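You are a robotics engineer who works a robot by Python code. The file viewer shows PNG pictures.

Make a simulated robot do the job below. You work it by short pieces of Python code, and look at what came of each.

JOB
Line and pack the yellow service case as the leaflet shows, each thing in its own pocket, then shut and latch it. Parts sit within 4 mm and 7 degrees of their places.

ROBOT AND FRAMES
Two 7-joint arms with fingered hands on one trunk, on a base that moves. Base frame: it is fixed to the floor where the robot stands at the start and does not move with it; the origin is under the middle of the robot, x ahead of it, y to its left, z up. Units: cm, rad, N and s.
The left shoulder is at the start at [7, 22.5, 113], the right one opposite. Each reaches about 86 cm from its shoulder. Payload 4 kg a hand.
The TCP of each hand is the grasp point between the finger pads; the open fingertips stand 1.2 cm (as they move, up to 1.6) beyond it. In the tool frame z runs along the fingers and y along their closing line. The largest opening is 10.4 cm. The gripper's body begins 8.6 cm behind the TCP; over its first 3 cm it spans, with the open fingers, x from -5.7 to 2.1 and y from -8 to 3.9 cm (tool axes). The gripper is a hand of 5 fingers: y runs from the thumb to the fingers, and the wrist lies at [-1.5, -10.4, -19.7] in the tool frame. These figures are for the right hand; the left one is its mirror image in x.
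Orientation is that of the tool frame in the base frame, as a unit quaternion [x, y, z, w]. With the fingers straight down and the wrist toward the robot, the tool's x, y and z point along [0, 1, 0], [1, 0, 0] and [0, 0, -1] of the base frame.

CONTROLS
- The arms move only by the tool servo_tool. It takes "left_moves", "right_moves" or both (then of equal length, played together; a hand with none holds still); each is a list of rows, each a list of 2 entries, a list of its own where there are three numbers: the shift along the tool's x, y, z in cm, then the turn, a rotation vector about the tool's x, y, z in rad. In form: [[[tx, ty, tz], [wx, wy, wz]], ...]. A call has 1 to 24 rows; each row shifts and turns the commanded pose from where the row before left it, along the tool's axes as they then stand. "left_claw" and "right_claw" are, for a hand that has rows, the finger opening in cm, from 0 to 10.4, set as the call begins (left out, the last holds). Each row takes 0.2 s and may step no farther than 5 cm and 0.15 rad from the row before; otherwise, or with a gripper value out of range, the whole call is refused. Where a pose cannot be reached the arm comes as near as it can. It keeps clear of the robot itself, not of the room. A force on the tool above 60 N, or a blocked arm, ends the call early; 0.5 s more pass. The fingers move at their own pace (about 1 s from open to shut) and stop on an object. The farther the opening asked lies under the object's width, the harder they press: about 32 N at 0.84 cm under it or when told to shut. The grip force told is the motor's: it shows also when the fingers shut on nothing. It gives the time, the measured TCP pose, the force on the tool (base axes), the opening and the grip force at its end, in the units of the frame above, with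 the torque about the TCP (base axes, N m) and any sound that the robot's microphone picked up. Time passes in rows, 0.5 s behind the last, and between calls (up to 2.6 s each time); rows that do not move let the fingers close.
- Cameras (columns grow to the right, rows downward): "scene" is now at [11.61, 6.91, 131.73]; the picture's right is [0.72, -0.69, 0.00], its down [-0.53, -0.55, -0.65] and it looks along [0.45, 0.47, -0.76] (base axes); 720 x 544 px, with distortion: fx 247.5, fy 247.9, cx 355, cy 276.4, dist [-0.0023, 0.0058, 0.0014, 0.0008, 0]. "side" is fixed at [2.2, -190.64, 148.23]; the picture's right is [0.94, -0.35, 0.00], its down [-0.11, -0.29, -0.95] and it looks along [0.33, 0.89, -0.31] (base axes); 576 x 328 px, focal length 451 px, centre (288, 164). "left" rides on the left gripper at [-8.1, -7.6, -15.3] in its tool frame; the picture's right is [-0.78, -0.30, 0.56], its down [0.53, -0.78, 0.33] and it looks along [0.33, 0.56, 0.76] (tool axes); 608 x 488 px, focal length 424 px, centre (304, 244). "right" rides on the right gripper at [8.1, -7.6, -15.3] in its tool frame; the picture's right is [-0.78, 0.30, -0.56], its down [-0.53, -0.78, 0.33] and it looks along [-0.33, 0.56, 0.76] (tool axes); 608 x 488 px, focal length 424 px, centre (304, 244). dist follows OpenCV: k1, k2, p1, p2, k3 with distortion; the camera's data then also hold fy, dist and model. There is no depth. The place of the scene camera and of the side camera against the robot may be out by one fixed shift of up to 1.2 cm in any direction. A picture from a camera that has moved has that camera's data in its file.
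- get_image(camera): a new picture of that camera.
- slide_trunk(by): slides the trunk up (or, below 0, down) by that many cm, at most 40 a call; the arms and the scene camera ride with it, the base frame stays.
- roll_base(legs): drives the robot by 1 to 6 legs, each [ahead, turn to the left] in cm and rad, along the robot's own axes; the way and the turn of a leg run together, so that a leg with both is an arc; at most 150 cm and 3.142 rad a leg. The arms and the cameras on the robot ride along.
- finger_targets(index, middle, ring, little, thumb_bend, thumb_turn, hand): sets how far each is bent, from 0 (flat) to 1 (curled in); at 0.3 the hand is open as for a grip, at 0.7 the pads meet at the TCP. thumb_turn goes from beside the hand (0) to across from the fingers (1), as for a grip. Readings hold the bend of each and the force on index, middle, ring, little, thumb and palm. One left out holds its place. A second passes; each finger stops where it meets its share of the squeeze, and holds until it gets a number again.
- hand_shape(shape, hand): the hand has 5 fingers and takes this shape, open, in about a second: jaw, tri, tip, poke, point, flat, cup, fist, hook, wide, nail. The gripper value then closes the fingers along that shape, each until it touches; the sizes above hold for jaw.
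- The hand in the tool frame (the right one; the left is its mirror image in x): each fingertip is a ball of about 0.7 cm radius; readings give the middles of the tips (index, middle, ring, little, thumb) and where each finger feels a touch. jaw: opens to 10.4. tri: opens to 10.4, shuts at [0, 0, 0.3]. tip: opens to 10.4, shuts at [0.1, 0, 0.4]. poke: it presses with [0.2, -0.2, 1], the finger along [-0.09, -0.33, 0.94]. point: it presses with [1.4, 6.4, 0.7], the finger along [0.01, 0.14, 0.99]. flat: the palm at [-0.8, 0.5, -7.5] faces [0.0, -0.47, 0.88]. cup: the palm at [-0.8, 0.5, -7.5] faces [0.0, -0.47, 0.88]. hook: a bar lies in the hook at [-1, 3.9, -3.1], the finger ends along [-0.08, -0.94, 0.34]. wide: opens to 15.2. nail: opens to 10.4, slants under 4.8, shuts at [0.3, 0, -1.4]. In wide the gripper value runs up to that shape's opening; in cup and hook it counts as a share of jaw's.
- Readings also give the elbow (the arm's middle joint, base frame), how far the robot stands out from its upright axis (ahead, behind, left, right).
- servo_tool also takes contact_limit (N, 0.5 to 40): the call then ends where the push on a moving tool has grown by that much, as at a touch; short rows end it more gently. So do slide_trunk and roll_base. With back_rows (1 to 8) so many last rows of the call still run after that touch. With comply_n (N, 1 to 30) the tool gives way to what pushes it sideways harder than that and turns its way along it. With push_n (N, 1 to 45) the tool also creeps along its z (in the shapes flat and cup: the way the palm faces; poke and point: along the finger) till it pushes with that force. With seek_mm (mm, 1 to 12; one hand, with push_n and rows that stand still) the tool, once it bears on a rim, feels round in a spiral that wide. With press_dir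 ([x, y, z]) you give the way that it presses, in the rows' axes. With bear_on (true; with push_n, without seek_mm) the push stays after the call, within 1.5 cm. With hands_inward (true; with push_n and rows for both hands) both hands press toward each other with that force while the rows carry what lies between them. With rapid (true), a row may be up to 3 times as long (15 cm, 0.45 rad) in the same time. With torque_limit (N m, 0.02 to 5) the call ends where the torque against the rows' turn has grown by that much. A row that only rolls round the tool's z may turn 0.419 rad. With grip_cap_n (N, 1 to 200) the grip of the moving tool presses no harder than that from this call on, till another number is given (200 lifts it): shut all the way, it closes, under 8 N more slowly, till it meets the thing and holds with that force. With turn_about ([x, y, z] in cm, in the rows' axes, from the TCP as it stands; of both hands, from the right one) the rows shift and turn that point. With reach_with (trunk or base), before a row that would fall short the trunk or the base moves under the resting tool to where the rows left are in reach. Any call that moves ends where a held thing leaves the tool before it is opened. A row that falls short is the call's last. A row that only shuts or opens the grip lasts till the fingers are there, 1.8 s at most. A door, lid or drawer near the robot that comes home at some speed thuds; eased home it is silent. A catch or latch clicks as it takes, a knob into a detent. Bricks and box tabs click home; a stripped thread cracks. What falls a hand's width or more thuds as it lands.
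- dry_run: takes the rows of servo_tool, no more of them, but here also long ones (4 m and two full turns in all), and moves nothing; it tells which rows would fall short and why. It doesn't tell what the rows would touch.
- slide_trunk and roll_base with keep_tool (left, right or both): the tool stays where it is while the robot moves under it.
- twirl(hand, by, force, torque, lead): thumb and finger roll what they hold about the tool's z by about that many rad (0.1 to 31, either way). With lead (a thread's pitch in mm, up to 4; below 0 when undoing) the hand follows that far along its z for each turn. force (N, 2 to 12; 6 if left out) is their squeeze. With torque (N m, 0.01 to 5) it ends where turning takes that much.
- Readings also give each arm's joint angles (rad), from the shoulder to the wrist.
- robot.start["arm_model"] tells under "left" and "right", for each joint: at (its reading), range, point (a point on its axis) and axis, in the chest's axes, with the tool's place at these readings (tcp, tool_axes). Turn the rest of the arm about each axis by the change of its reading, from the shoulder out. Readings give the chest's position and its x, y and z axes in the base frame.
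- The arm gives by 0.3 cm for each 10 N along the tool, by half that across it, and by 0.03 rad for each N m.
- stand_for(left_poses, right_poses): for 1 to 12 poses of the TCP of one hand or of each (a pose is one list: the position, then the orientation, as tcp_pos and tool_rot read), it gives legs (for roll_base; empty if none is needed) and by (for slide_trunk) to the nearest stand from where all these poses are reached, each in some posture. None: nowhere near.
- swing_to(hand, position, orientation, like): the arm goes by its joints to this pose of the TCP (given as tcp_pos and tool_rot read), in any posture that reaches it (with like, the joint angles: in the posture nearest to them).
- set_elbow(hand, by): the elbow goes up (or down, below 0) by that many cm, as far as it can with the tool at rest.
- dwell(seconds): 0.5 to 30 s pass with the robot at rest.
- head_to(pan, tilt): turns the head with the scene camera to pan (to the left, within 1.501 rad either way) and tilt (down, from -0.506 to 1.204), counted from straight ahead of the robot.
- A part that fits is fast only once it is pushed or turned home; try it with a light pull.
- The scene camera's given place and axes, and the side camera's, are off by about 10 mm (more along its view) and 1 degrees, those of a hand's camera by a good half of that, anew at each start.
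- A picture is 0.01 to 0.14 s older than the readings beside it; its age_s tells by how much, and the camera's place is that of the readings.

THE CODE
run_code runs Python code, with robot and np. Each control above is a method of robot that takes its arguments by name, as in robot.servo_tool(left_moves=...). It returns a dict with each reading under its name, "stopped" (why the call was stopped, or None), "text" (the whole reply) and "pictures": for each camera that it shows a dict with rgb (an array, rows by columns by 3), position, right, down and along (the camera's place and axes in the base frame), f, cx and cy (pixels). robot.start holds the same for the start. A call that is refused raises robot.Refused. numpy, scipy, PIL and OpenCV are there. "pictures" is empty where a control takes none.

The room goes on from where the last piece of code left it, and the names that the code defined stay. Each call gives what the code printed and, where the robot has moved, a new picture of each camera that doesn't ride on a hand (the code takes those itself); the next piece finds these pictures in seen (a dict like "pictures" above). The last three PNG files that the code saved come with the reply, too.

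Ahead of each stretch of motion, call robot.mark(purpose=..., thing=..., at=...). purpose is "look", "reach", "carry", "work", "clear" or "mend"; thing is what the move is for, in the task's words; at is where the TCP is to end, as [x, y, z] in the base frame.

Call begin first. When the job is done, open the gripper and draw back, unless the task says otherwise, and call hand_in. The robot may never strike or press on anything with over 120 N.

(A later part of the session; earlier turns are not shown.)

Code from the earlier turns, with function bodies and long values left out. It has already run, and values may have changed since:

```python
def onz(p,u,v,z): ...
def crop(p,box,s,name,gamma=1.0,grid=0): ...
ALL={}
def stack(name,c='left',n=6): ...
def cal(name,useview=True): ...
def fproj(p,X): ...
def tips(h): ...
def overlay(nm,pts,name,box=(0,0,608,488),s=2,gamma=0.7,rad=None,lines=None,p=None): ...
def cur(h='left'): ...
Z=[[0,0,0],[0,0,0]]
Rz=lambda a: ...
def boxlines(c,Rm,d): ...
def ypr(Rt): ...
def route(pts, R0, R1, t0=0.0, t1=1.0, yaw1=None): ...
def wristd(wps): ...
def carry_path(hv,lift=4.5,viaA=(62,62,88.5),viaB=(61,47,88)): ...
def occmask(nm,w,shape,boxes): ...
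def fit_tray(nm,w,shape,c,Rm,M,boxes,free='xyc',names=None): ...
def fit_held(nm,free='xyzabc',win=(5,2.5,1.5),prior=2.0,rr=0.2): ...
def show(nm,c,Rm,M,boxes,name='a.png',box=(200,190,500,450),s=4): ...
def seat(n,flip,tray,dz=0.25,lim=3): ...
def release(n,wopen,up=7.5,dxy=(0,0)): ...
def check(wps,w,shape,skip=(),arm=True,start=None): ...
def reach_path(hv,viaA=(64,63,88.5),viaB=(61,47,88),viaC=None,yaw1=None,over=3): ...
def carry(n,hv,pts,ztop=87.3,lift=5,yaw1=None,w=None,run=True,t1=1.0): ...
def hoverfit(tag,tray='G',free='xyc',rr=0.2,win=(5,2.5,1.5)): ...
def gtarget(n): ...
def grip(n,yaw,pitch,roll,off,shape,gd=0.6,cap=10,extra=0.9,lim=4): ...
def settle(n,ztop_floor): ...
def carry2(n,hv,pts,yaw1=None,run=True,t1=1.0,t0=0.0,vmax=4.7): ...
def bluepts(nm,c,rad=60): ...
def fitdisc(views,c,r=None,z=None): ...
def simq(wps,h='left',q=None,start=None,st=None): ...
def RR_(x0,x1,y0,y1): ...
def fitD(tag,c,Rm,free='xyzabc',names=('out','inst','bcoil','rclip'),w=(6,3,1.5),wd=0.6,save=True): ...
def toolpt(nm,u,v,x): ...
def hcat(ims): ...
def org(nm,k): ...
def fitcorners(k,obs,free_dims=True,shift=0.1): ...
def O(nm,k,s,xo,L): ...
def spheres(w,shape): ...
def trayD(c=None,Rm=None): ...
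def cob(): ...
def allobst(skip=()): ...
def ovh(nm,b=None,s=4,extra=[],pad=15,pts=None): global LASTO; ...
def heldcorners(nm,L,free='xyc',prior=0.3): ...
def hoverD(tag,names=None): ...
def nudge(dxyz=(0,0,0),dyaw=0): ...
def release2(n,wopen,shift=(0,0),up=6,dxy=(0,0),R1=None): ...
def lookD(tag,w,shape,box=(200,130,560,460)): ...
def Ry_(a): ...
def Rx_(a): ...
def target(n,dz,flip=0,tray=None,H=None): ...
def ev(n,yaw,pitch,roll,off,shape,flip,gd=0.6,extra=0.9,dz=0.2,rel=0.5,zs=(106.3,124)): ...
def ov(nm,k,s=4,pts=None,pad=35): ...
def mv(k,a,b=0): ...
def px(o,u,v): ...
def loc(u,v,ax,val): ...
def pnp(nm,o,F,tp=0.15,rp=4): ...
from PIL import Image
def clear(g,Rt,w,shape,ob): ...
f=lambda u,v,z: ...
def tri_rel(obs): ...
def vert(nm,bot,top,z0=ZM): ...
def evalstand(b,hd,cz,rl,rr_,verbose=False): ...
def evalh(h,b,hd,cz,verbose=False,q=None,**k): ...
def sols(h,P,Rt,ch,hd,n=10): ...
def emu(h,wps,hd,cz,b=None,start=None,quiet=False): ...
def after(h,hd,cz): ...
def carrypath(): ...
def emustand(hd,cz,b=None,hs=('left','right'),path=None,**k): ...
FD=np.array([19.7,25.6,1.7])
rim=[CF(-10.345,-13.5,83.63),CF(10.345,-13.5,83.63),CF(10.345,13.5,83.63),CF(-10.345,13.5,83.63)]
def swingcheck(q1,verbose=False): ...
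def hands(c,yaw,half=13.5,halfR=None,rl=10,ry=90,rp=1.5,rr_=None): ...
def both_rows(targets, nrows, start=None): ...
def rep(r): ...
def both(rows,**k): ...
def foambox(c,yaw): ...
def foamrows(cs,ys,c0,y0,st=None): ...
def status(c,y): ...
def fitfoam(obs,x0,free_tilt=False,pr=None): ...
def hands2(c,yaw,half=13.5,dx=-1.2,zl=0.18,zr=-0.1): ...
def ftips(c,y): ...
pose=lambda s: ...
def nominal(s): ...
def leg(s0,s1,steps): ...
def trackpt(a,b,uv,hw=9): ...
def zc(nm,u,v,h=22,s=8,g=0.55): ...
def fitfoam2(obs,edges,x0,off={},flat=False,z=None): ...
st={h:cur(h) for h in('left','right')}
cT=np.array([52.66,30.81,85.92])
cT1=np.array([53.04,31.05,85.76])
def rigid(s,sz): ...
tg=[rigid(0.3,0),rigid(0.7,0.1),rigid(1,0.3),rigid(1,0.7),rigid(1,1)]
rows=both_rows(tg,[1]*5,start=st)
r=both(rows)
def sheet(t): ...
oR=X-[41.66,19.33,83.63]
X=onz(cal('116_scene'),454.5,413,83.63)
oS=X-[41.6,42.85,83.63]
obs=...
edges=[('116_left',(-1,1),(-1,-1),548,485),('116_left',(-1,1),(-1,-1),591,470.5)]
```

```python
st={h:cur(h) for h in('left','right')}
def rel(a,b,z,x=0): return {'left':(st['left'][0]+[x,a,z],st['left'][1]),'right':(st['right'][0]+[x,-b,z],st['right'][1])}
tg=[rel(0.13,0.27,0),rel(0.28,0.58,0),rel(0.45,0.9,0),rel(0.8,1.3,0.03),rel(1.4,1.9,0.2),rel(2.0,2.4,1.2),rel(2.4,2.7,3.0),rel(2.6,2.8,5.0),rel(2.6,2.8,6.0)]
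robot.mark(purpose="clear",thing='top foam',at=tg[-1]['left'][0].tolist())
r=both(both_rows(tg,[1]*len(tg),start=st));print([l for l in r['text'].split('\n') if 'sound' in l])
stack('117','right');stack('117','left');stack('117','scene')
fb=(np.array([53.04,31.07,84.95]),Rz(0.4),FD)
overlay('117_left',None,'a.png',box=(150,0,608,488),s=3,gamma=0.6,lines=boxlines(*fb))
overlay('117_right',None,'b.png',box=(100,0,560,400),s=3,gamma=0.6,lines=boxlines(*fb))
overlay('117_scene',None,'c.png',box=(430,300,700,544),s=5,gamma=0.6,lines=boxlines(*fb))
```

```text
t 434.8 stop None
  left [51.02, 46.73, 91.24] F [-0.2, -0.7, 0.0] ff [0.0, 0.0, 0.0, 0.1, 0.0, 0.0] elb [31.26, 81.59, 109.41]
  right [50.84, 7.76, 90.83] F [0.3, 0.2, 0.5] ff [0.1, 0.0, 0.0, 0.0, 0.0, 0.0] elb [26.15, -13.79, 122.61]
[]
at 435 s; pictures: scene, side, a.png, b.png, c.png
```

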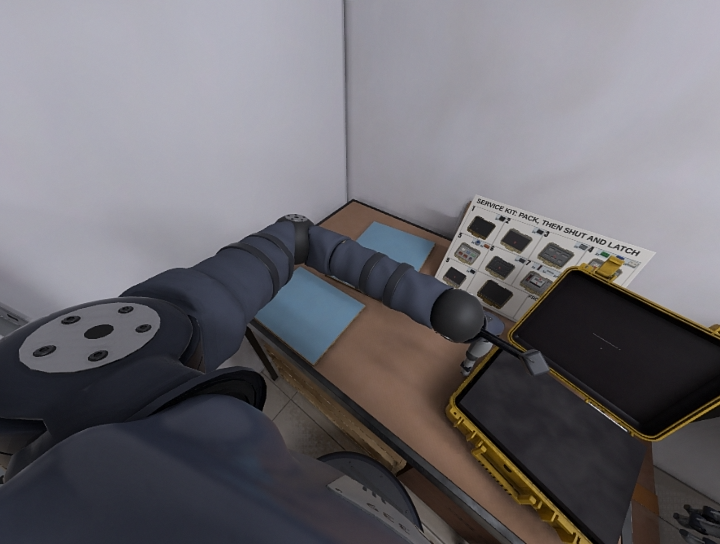

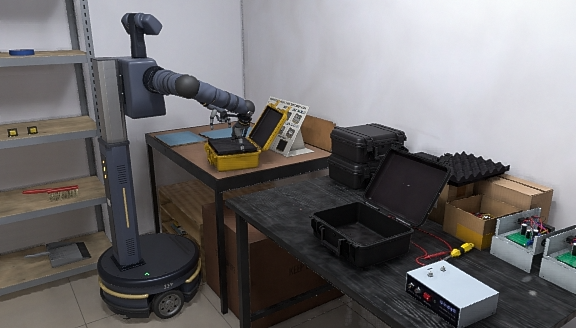

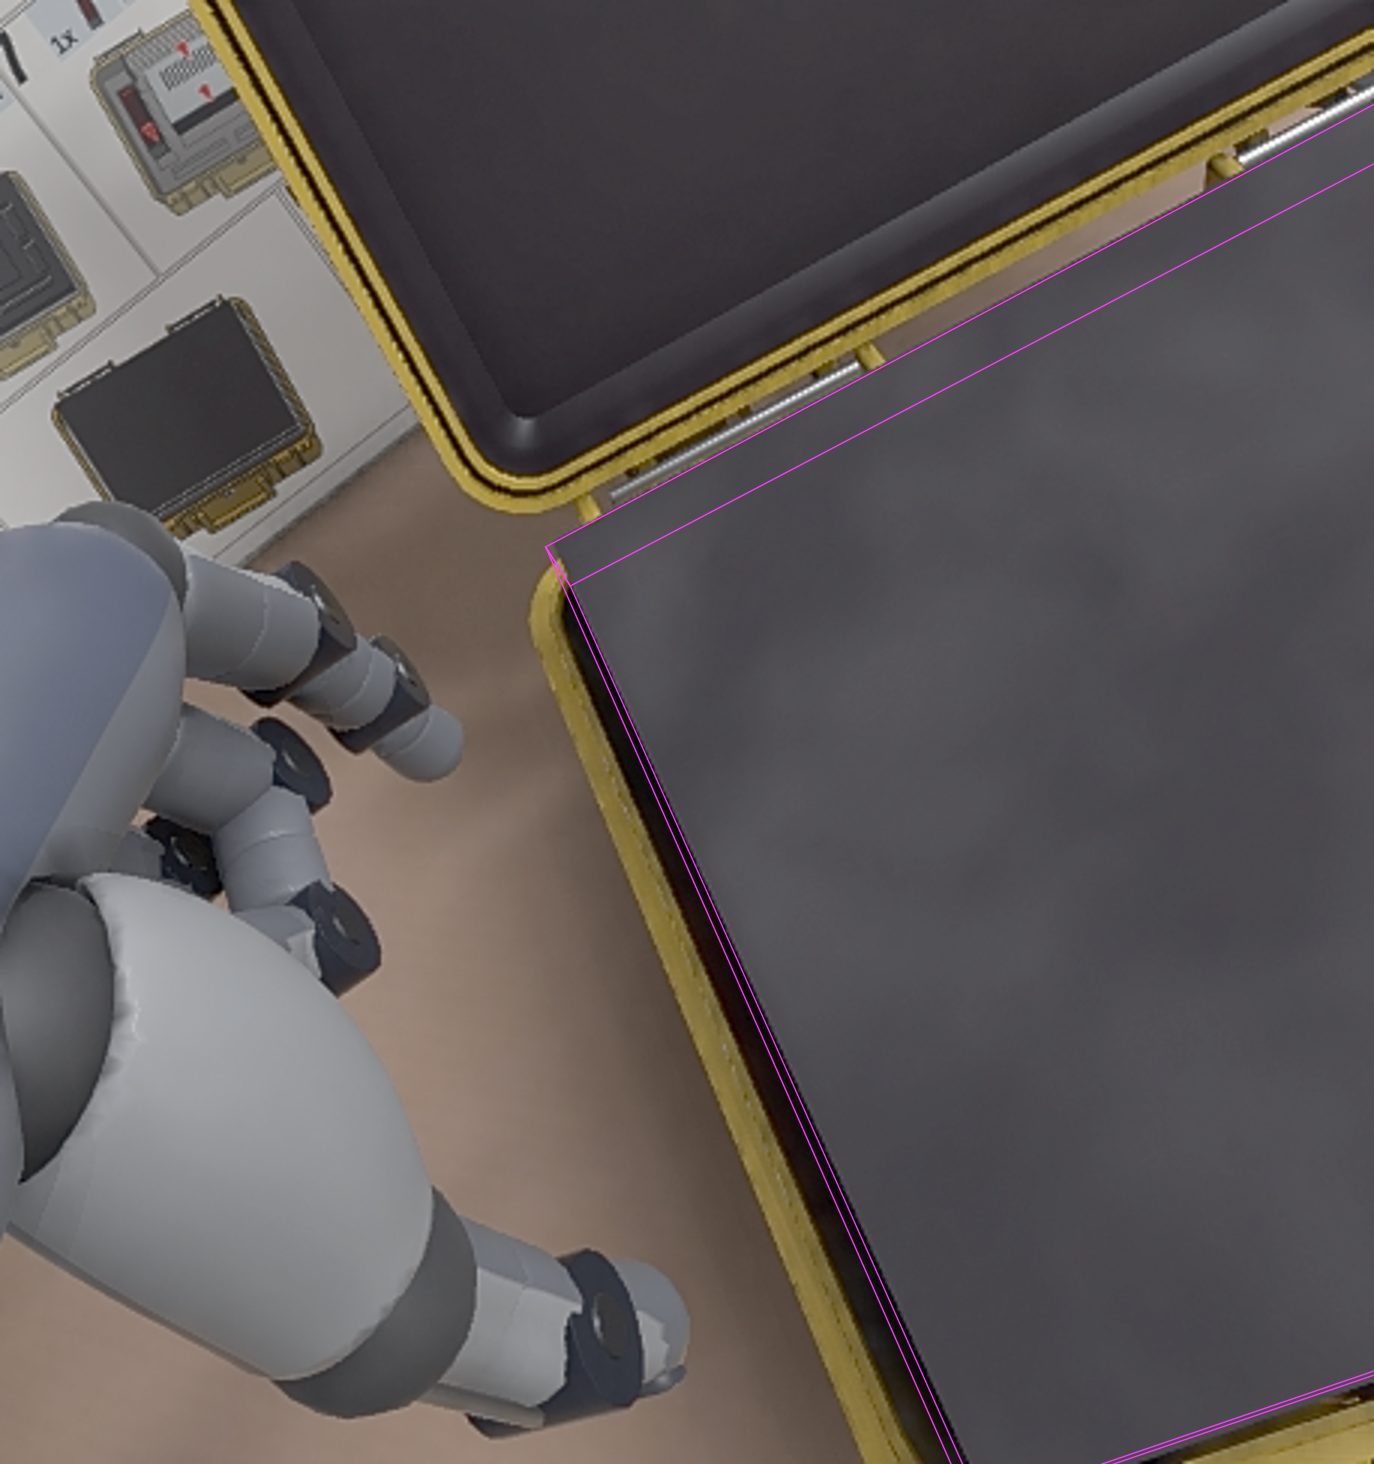

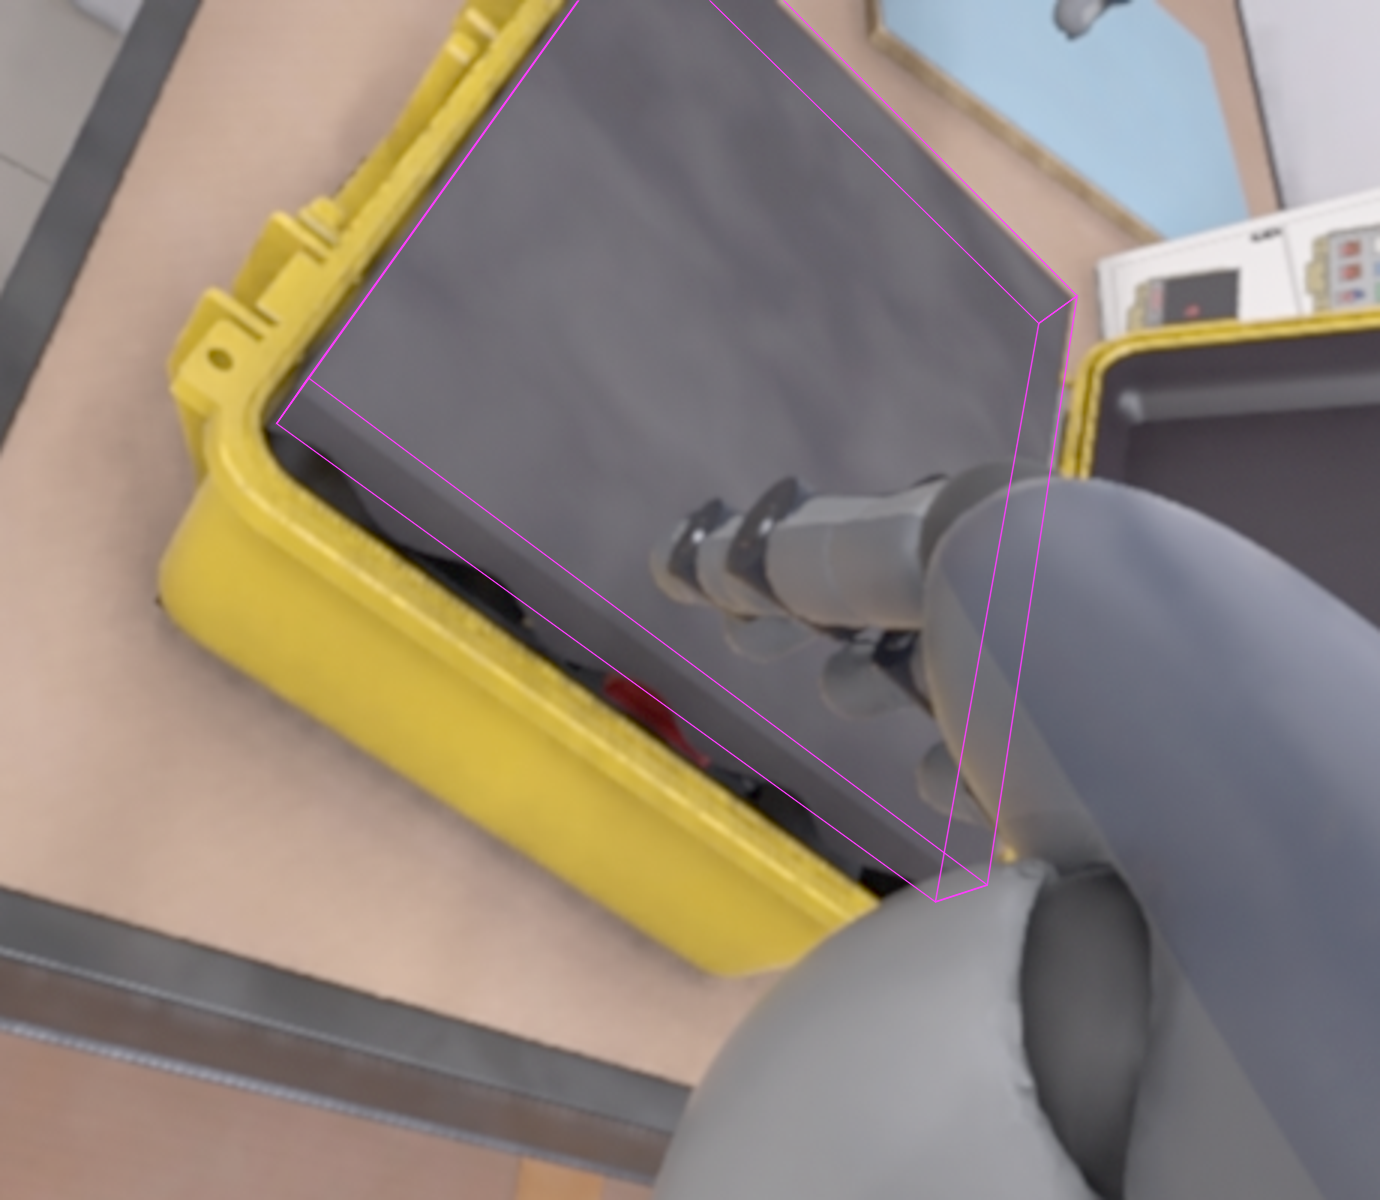

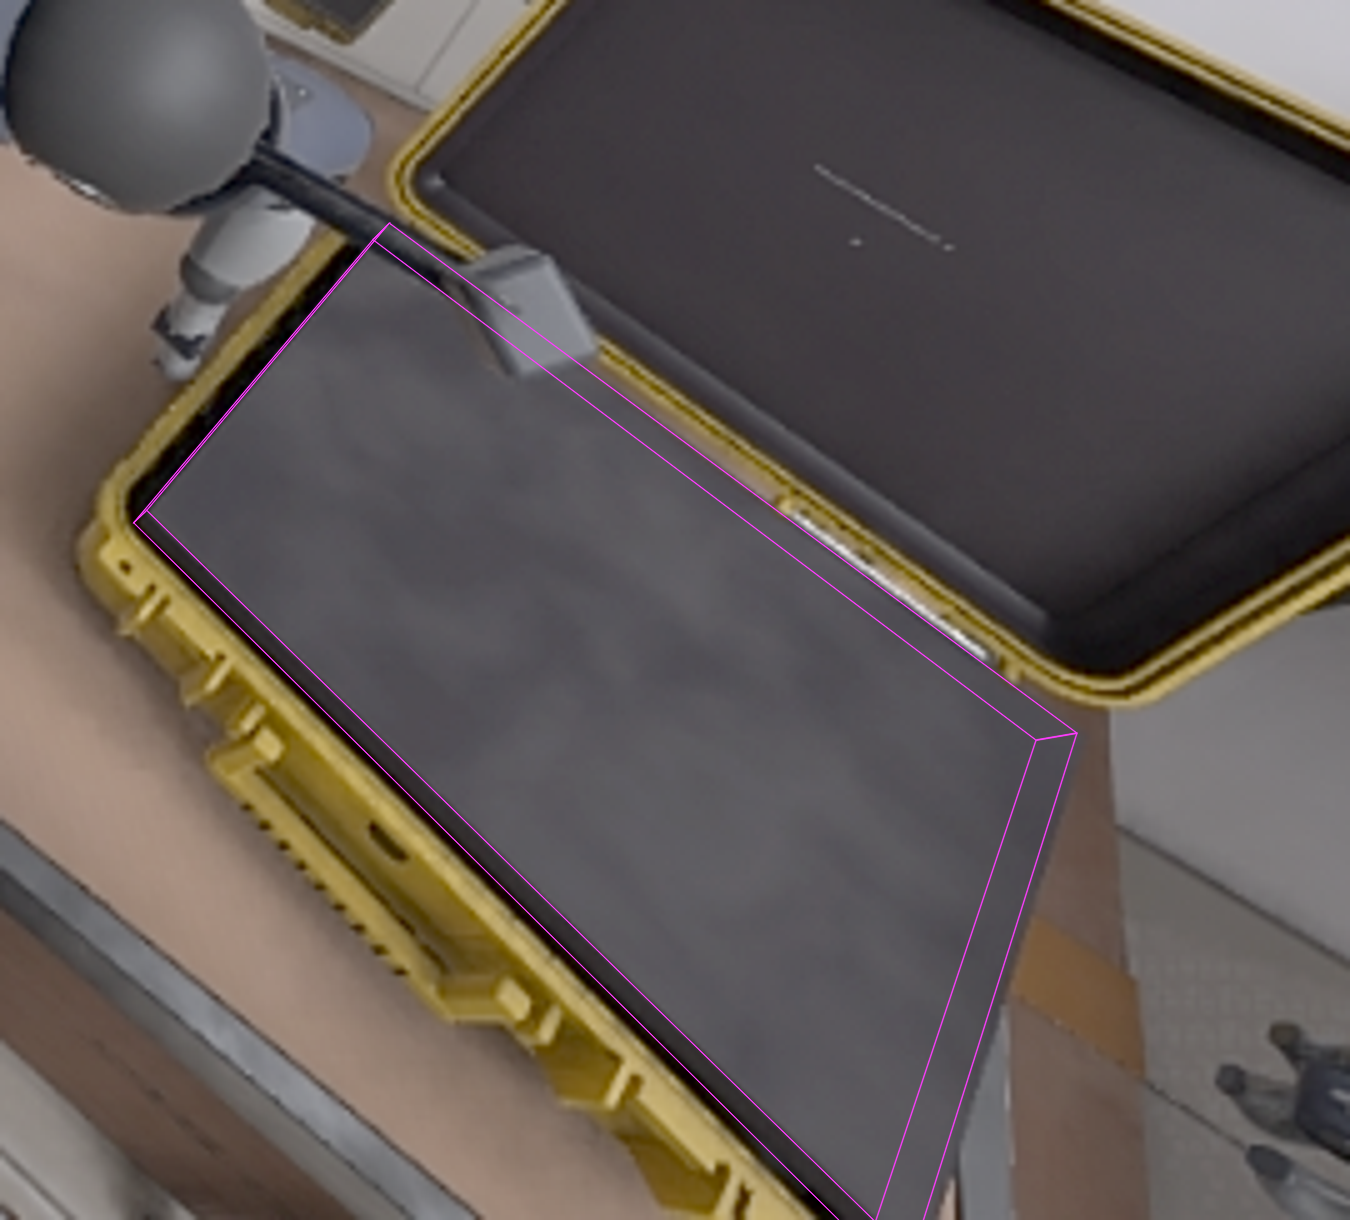

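```python
Image.fromarray(np.vstack([hcat([zc('117_right',202,130),zc('117_right',458,100),zc('117_right',173,119),zc('117_left',333,183)]),
 hcat([zc('117_scene',459,406),zc('117_scene',507,343),zc('117_scene',645,445),zc('117_left',570,465)])])).save('a.png')
crop(ALL['117_right'],(380,60,608,488),3,'b.png',0.7)
crop(ALL['117_scene'],(560,240,720,400),7,'c.png',0.7,grid=10)
```

```text
at 435 s; pictures: a.png, b.png, c.png
```

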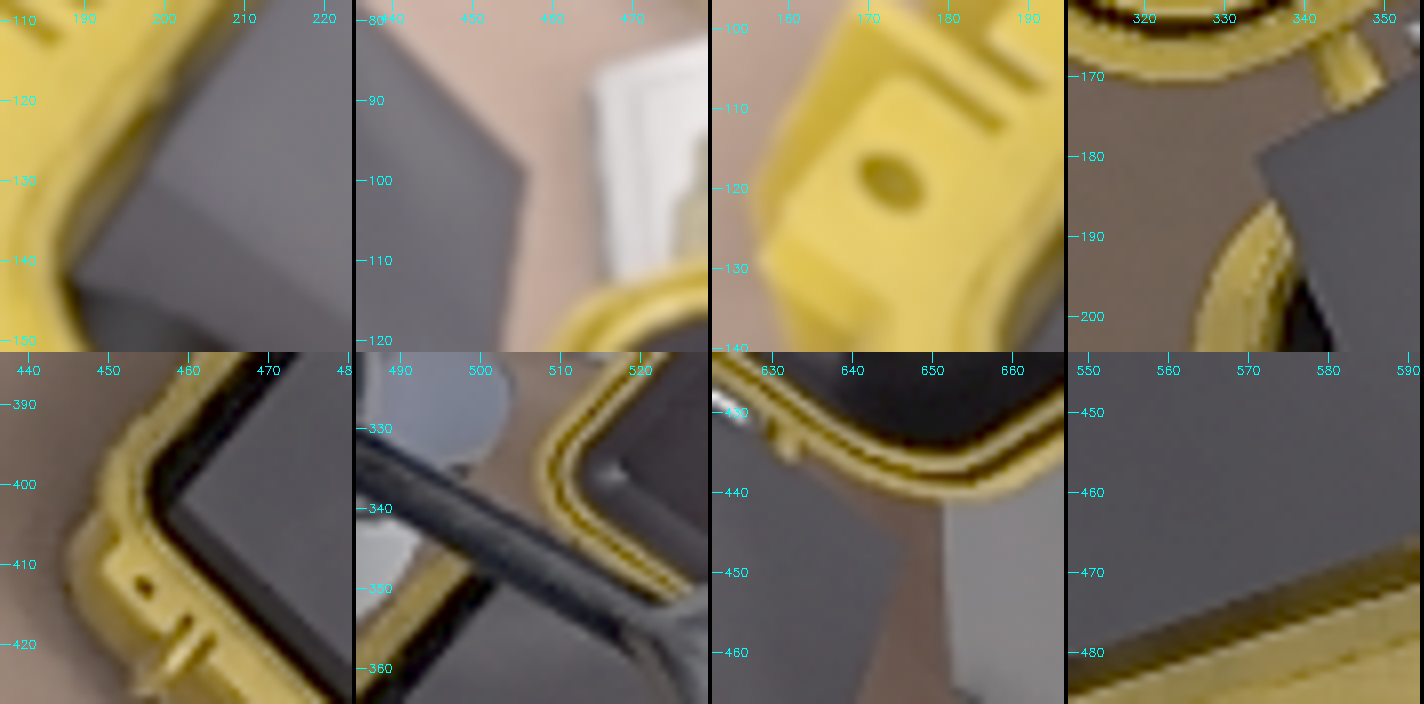

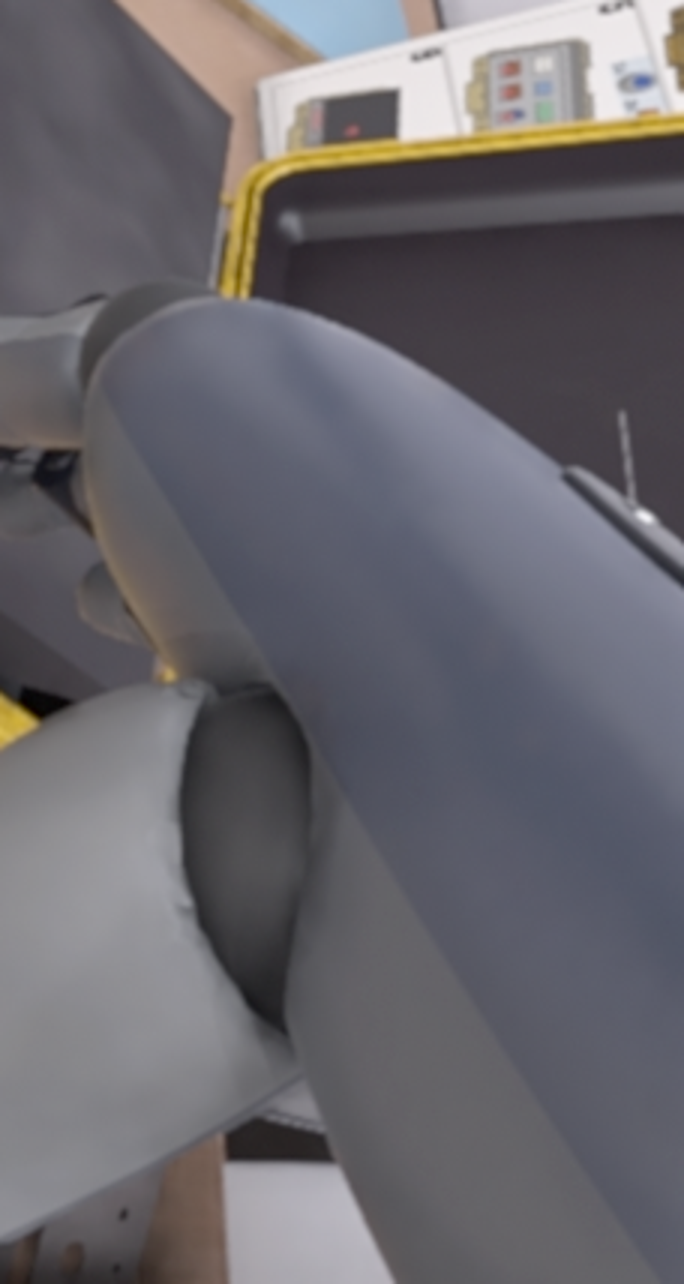

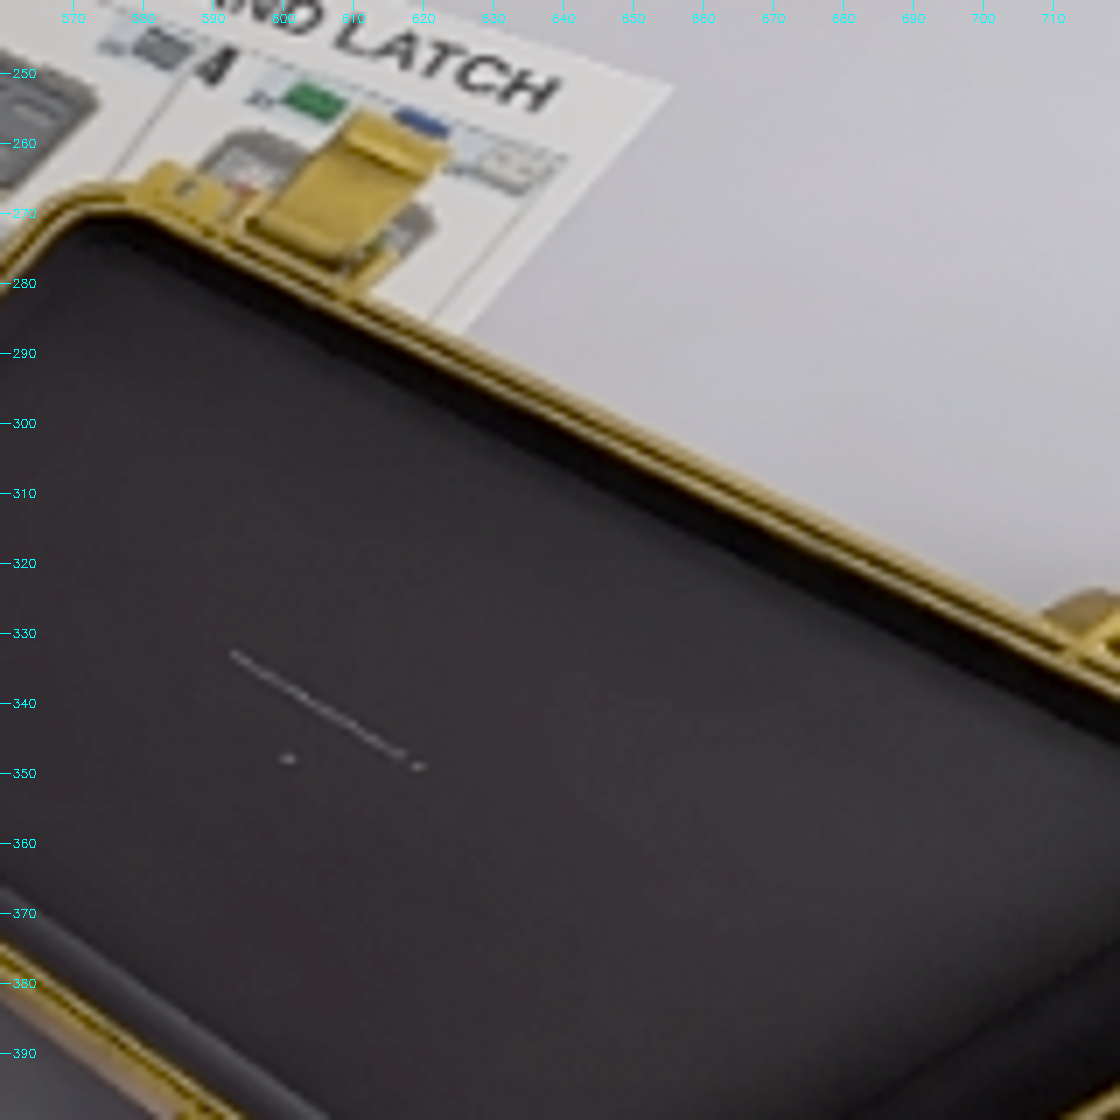

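```python
X=onz(cal('117_right'),172.8,119.3,83.63);oR=X-[41.66,19.33,83.63];print(oR)
X=onz(cal('117_scene'),454.6,412.8,83.63);oS=X-[41.6,42.85,83.63];print(oS)
obs=[('117_right',(-1,-1),197.5,129),('117_right',(1,1),457,99),('117_left',(1,1),333.6,180.2),('117_scene',(-1,1),458.5,402),('117_scene',(1,-1),646.7,446.7)]
edges=[('117_left',(-1,1),(-1,-1),548,481),('117_left',(-1,1),(-1,-1),591,465.7)]
xa=fitfoam2(obs,edges,[53,31,85.8,1,0,0],flat=True)
xb=fitfoam2(obs,edges,[53,31,85.8,1,0,0],off={'117_right':oR,'117_scene':oS},flat=True)
lt=np.array([76.5,40,105.])
Lq=[]
for k in ALL:
    pc=cal(k)
    for y in(40,22):
        X=np.array([76.5,y,105.]);dep=(X-pc['position'])@pc['along']
        if dep>5:
            uu=fproj(pc,X)[0];Hh_,Ww=pc['rgb'].shape[:2]
            if 10<uu[0]<Ww-10 and 10<uu[1]<Hh_-10: Lq.append((round(pc['f']/dep,1),k,y,uu.round().tolist(),pc['position'].round().tolist()))
for a in sorted(Lq,key=lambda a:-a[0])[:25]: print(a)
```

```text
[-0.03 -0.24  0.  ]
[0.06 0.17 0.  ]
c [52.98 30.85 85.74] yaw 0.45 tilt [ 0. -0.] rel case [-0.06 -0.22  2.12] res [ 1.1 -0.7  0.3  0.   0.6  0.9  1.   0.8 -0.6  0.9  0.3 -0. ]
c [52.97 30.81 85.9 ] yaw 0.44 tilt [-0. -0.] rel case [-0.08 -0.26  2.27] res [ 0.  -0.1  0.7  0.3  0.5  0.   0.8 -0.1 -0.7 -0.2  0.1 -0.3]
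(np.float64(11.1), '5_right', 40, [473.0, 68.0], [38.0, 56.0, 120.0])
(np.float64(9.6), '5_right', 22, [584.0, 186.0], [38.0, 56.0, 120.0])
(np.float64(5.4), '5_scene', 22, [649.0, 224.0], [14.0, 45.0, 132.0])
(np.float64(5.4), '6_scene', 22, [649.0, 224.0], [14.0, 45.0, 132.0])
(np.float64(5.4), '7_scene', 40, [640.0, 226.0], [12.0, 47.0, 132.0])
(np.float64(5.4), '8_scene', 40, [639.0, 227.0], [12.0, 47.0, 132.0])
(np.float64(5.4), '9_scene', 40, [639.0, 227.0], [12.0, 47.0, 132.0])
(np.float64(5.4), '11_scene', 40, [639.0, 227.0], [12.0, 47.0, 132.0])
(np.float64(5.4), '12_scene', 40, [637.0, 228.0], [13.0, 47.0, 133.0])
(np.float64(5.4), '13_scene', 40, [638.0, 228.0], [12.0, 47.0, 133.0])
(np.float64(5.4), '14_scene', 40, [639.0, 227.0], [12.0, 47.0, 132.0])
(np.float64(5.2), '101_scene', 40, [612.0, 269.0], [17.0, 46.0, 139.0])
(np.float64(5.2), '108_scene', 40, [613.0, 269.0], [17.0, 46.0, 139.0])
(np.float64(5.1), '114_scene', 40, [608.0, 272.0], [17.0, 46.0, 140.0])
(np.float64(5.1), '115_scene', 40, [608.0, 272.0], [17.0, 46.0, 140.0])
(np.float64(5.1), '116_scene', 40, [608.0, 272.0], [17.0, 46.0, 140.0])
(np.float64(5.1), '117_scene', 40, [609.0, 271.0], [17.0, 46.0, 140.0])
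(np.float64(4.7), '5_scene', 40, [540.0, 195.0], [14.0, 45.0, 132.0])
(np.float64(4.7), '6_scene', 40, [540.0, 195.0], [14.0, 45.0, 132.0])
(np.float64(4.7), '22_scene', 22, [444.0, 147.0], [19.0, 36.0, 125.0])
(np.float64(4.7), '23_scene', 22, [444.0, 147.0], [19.0, 36.0, 125.0])
(np.float64(4.7), '66_scene', 40, [360.0, 142.0], [19.0, 36.0, 125.0])
(np.float64(4.7), '66_scene', 22, [444.0, 145.0], [19.0, 36.0, 125.0])
(np.float64(4.7), '86_scene', 22, [444.0, 146.0], [19.0, 36.0, 125.0])
(np.float64(4.7), '87_scene', 22, [444.0, 146.0], [19.0, 36.0, 125.0])
at 435 s; pictures: none, as the robot has not moved
```

```python
p=cal('117_left');print(p['position'])
crop(ALL['117_left'],(320,20,608,210),5,'a.png',0.6,grid=10)
crop(ALL['5_right'],(420,20,608,240),6,'b.png',0.8,grid=10)
def c3(nm,u,v,z): return (onz(cal(nm),u,v,z)).round(2)
for z in(83.6,84.0):
    print(z,[c3('117_left',u,v,z) for u,v in((346,169.5),(439.5,118.5),(557.3,55.3))])
print('foam corner',c3('117_left',333.6,180.2,85.8),'left edge low',c3('117_left',474,487,85.8))
print('rim outer',c3('117_left',342.7,250,83.6),c3('117_left',437,487,83.6),'inner',c3('117_left',356,250,83.6),c3('117_left',449,470,83.6))
```

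```text
[ 43.72  41.65 108.27]
83.6 [array([65.07, 42.78, 83.6 ]), array([65.19, 35.21, 83.6 ]), array([65.25, 26.64, 83.6 ])]
84.0 [array([64.72, 42.76, 84.  ]), array([64.84, 35.32, 84.  ]), array([64.9 , 26.89, 84.  ])]
foam corner [62.84 43.75 85.8 ] left edge low [43.66 43.5  85.8 ]
rim outer [58.81 45.3  83.6 ] [44.14 45.34 83.6 ] inner [58.35 44.46 83.6 ] [44.64 44.47 83.6 ]
at 435 s; pictures: a.png, b.png
```

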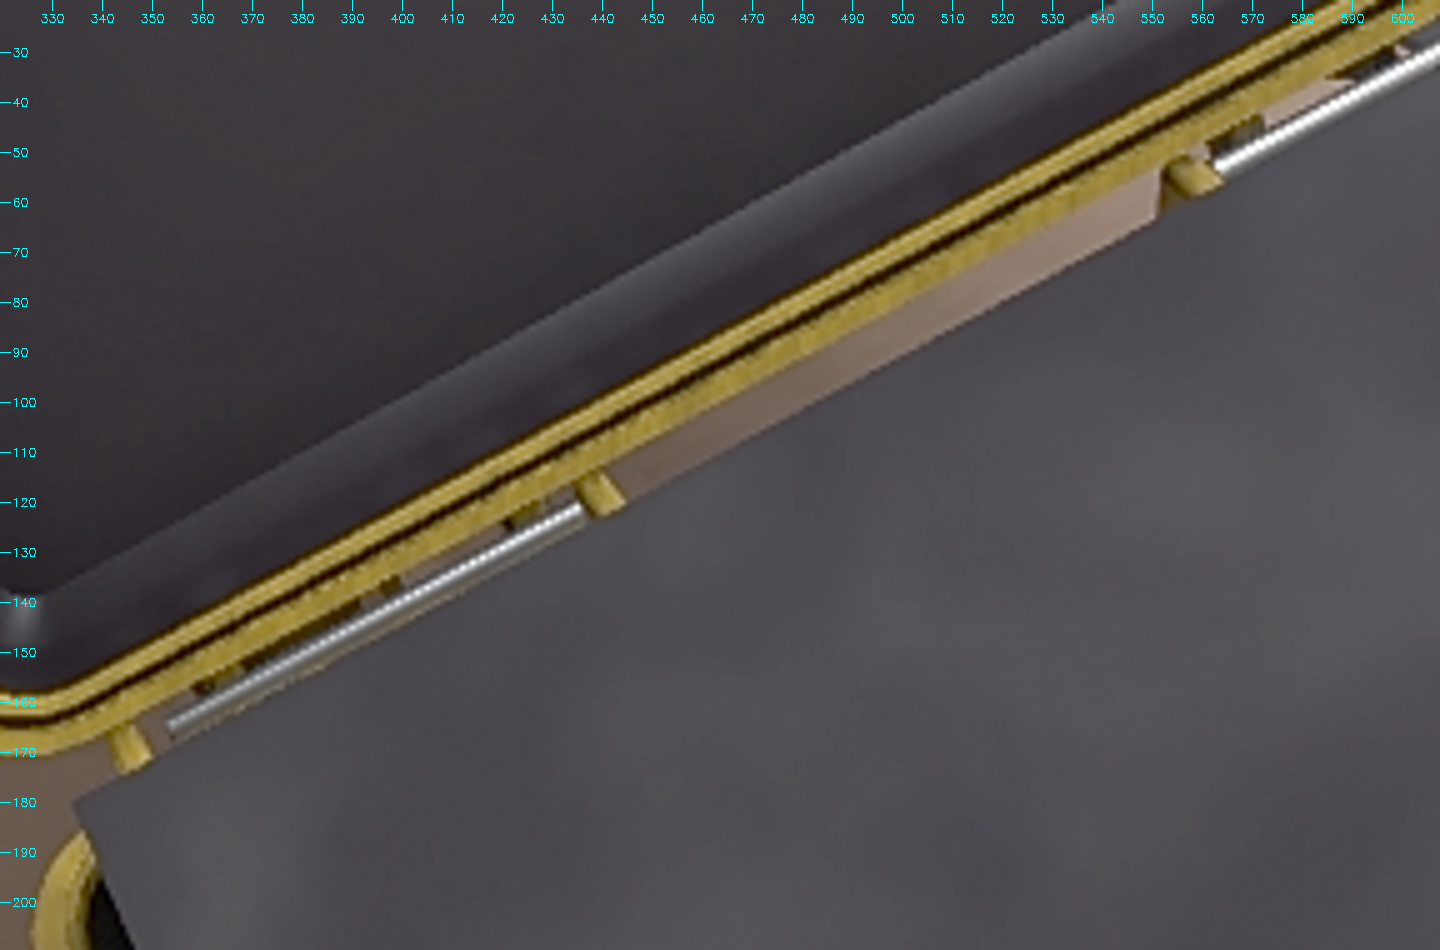

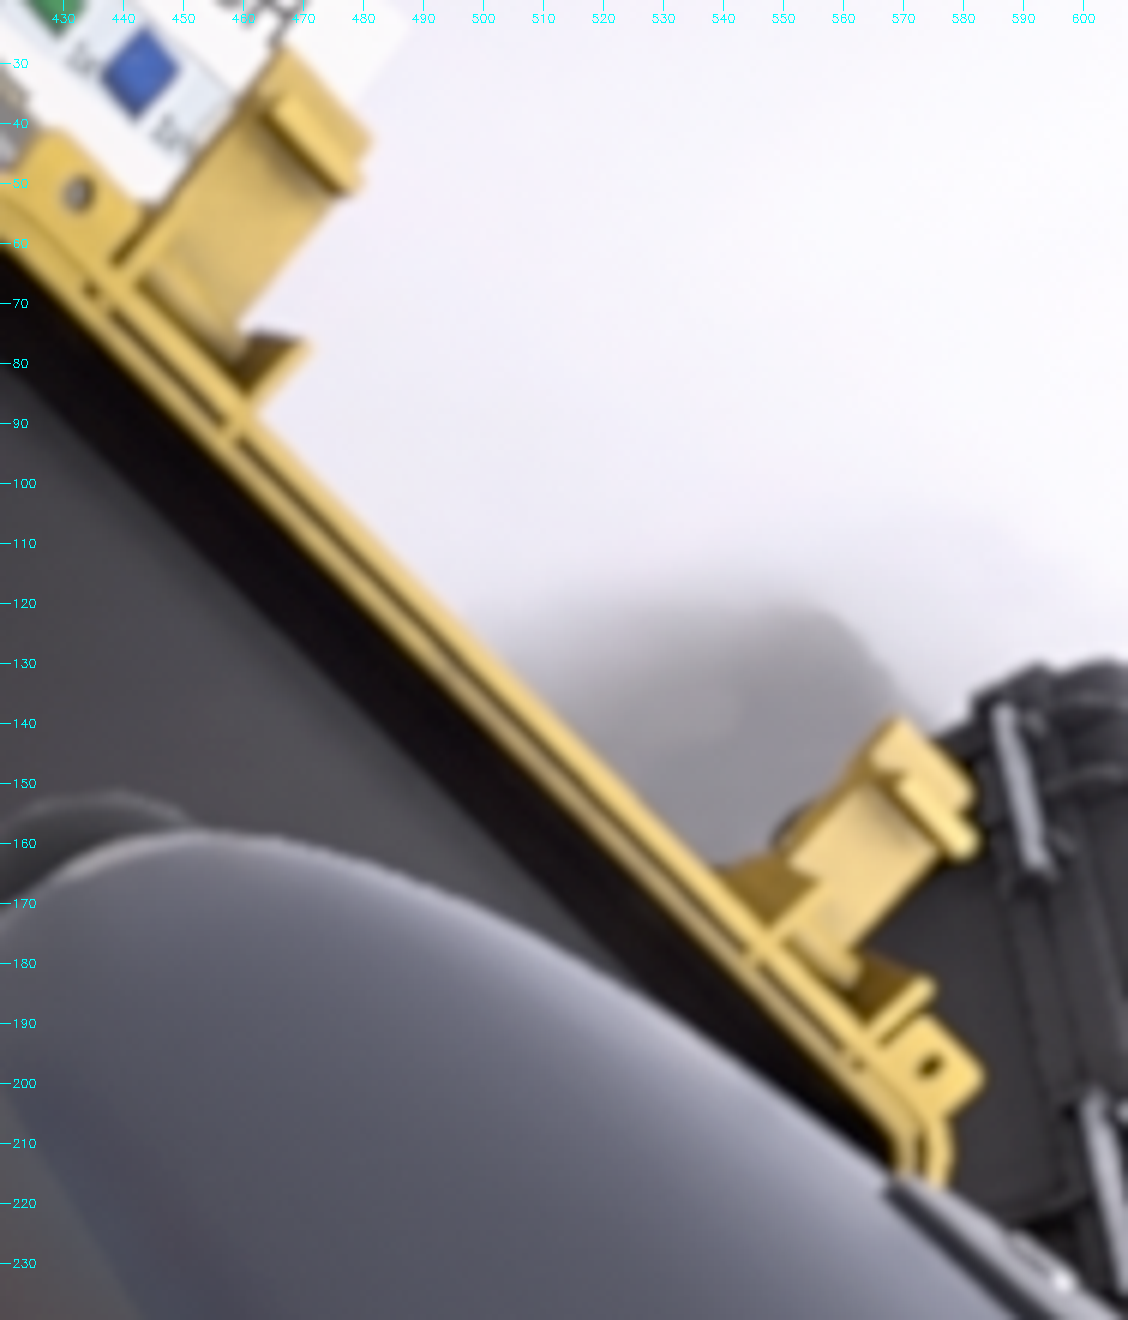

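```python
crop(ALL['87_scene'],(325,125,475,275),8,'a.png',0.7,grid=10)
rod=np.array([64.9,39,83.7])
Lq=[]
for k in ALL:
    pc=cal(k)
    for y in(39,23):
        X=np.array([64.9,y,83.7]);dv=X-pc['position'];dep=dv@pc['along']
        if dep>5 and 'left' in k or 'right' in k:
            uu=fproj(pc,X)[0]
            if dep>5 and 10<uu[0]<600 and 10<uu[1]<480 and not(uu[0]<330 and uu[1]>170): Lq.append((round(np.degrees(np.arctan2(-dv[2],dv[0]))),k,y,uu.round().tolist(),round(dep)))
for a in sorted(Lq): print(a)
```

```text
(23, '87_left', 23, [217.0, 54.0], 27)
(27, '86_left', 23, [249.0, 73.0], 29)
(28, '35_left', 39, [174.0, 48.0], 22)
(32, '34_left', 39, [193.0, 83.0], 25)
(33, '113_right', 39, [524.0, 379.0], 30)
(34, '24_left', 23, [206.0, 162.0], 19)
(36, '115_right', 23, [495.0, 267.0], 31)
(36, '115_right', 39, [500.0, 131.0], 40)
(37, '114_right', 23, [489.0, 278.0], 32)
(37, '114_right', 39, [494.0, 146.0], 41)
(37, '116_right', 23, [491.0, 266.0], 30)
(37, '116_right', 39, [498.0, 129.0], 40)
(38, '88_left', 23, [296.0, 100.0], 30)
(40, '28_left', 39, [212.0, 164.0], 19)
(40, '71_left', 23, [364.0, 67.0], 23)
(41, '115_left', 39, [333.0, 104.0], 27)
(41, '116_left', 39, [340.0, 102.0], 26)
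(41, '65_left', 23, [422.0, 154.0], 19)
(43, '114_left', 39, [345.0, 112.0], 28)
(43, '19_left', 23, [380.0, 84.0], 24)
(43, '36_left', 39, [266.0, 127.0], 28)
(43, '54_left', 23, [378.0, 93.0], 18)
(43, '55_left', 23, [382.0, 96.0], 18)
(44, '70_left', 23, [390.0, 96.0], 25)
(45, '0_left', 39, [398.0, 94.0], 52)
(45, '53_left', 23, [389.0, 97.0], 19)
(45, '64_left', 23, [445.0, 176.0], 20)
(46, '117_right', 23, [432.0, 267.0], 36)
(46, '117_right', 39, [451.0, 149.0], 45)
(47, '21_left', 23, [455.0, 75.0], 28)
(49, '117_left', 39, [393.0, 146.0], 31)
(49, '72_left', 23, [421.0, 122.0], 26)
(50, '25_left', 23, [349.0, 187.0], 23)
(51, '52_left', 23, [416.0, 148.0], 22)
(51, '56_left', 23, [416.0, 149.0], 24)
(52, '0_right', 23, [117.0, 98.0], 41)
(53, '29_left', 23, [551.0, 87.0], 22)
(53, '51_left', 23, [434.0, 153.0], 22)
(54, '5_right', 23, [406.0, 320.0], 53)
(57, '3_right', 39, [126.0, 158.0], 39)
(58, '66_left', 23, [489.0, 191.0], 22)
(75, '12_right', 23, [164.0, 125.0], 24)
(75, '13_right', 23, [120.0, 118.0], 19)
at 435 s; pictures: a.png
```

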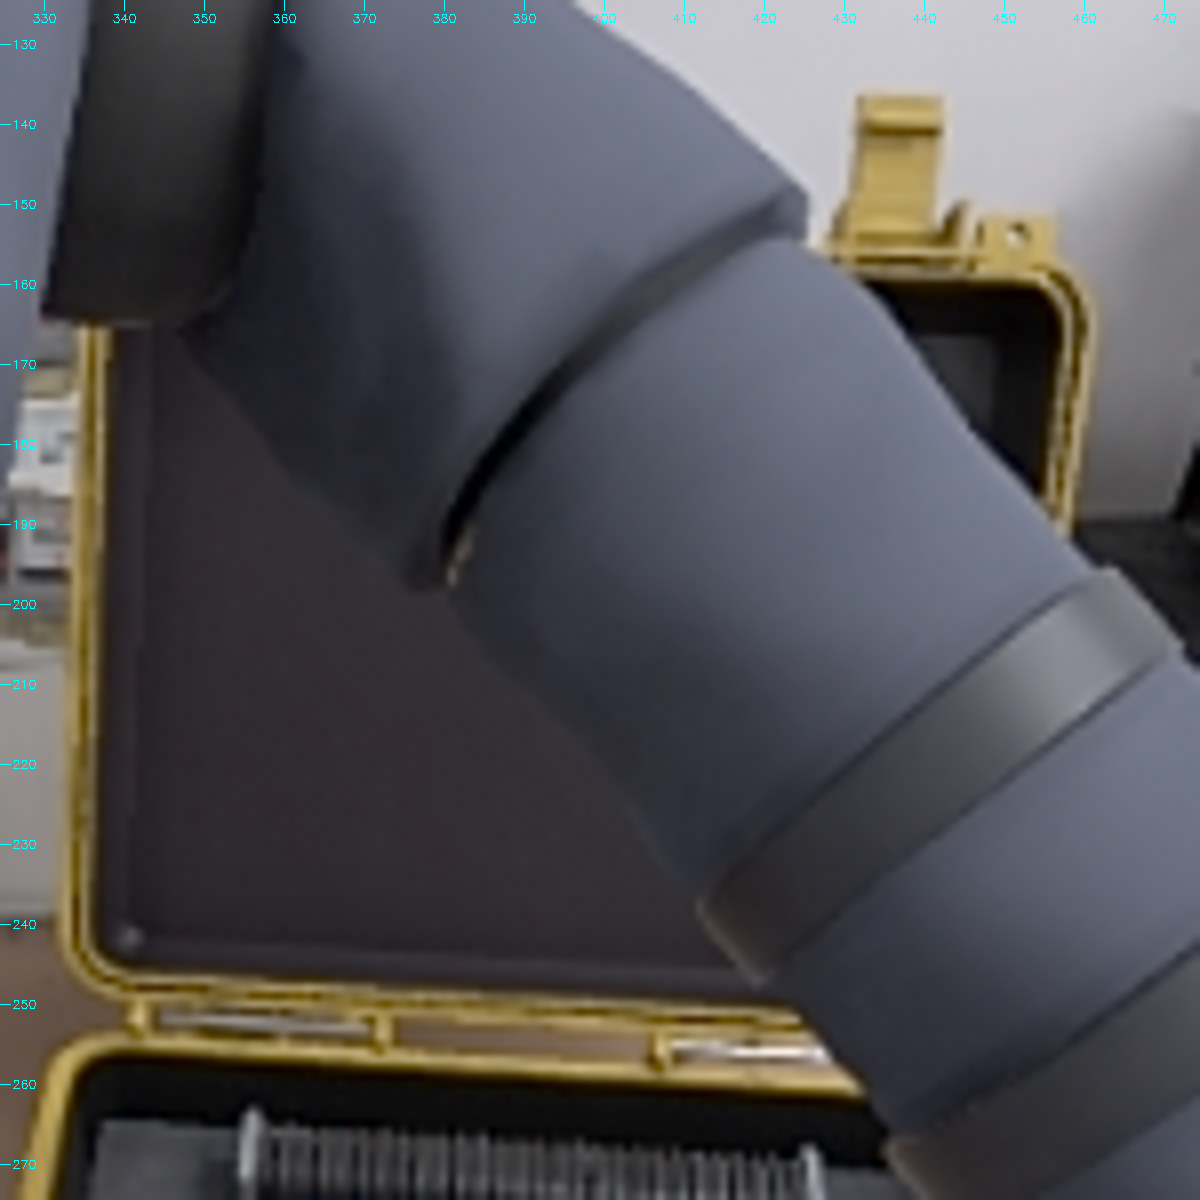

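```python
Image.fromarray(np.vstack([hcat([zc('87_left',217,54,45,5),zc('88_left',296,100,45,5),zc('66_left',489,191,45,5)]),hcat([zc('12_right',164,125,45,5),zc('13_right',120,118,45,5),zc('25_left',349,187,45,5)])])).save('a.png')
stack('117','side',12)
crop(ALL['117_side'],(195,90,315,180),11,'b.png',0.8,grid=10)
Image.fromarray(hcat([zc('66_scene',360,148,22,14),zc('66_scene',444,150,22,14)])).save('c.png')
```

```text
at 435 s; pictures: b.png, t.png, c.png
```

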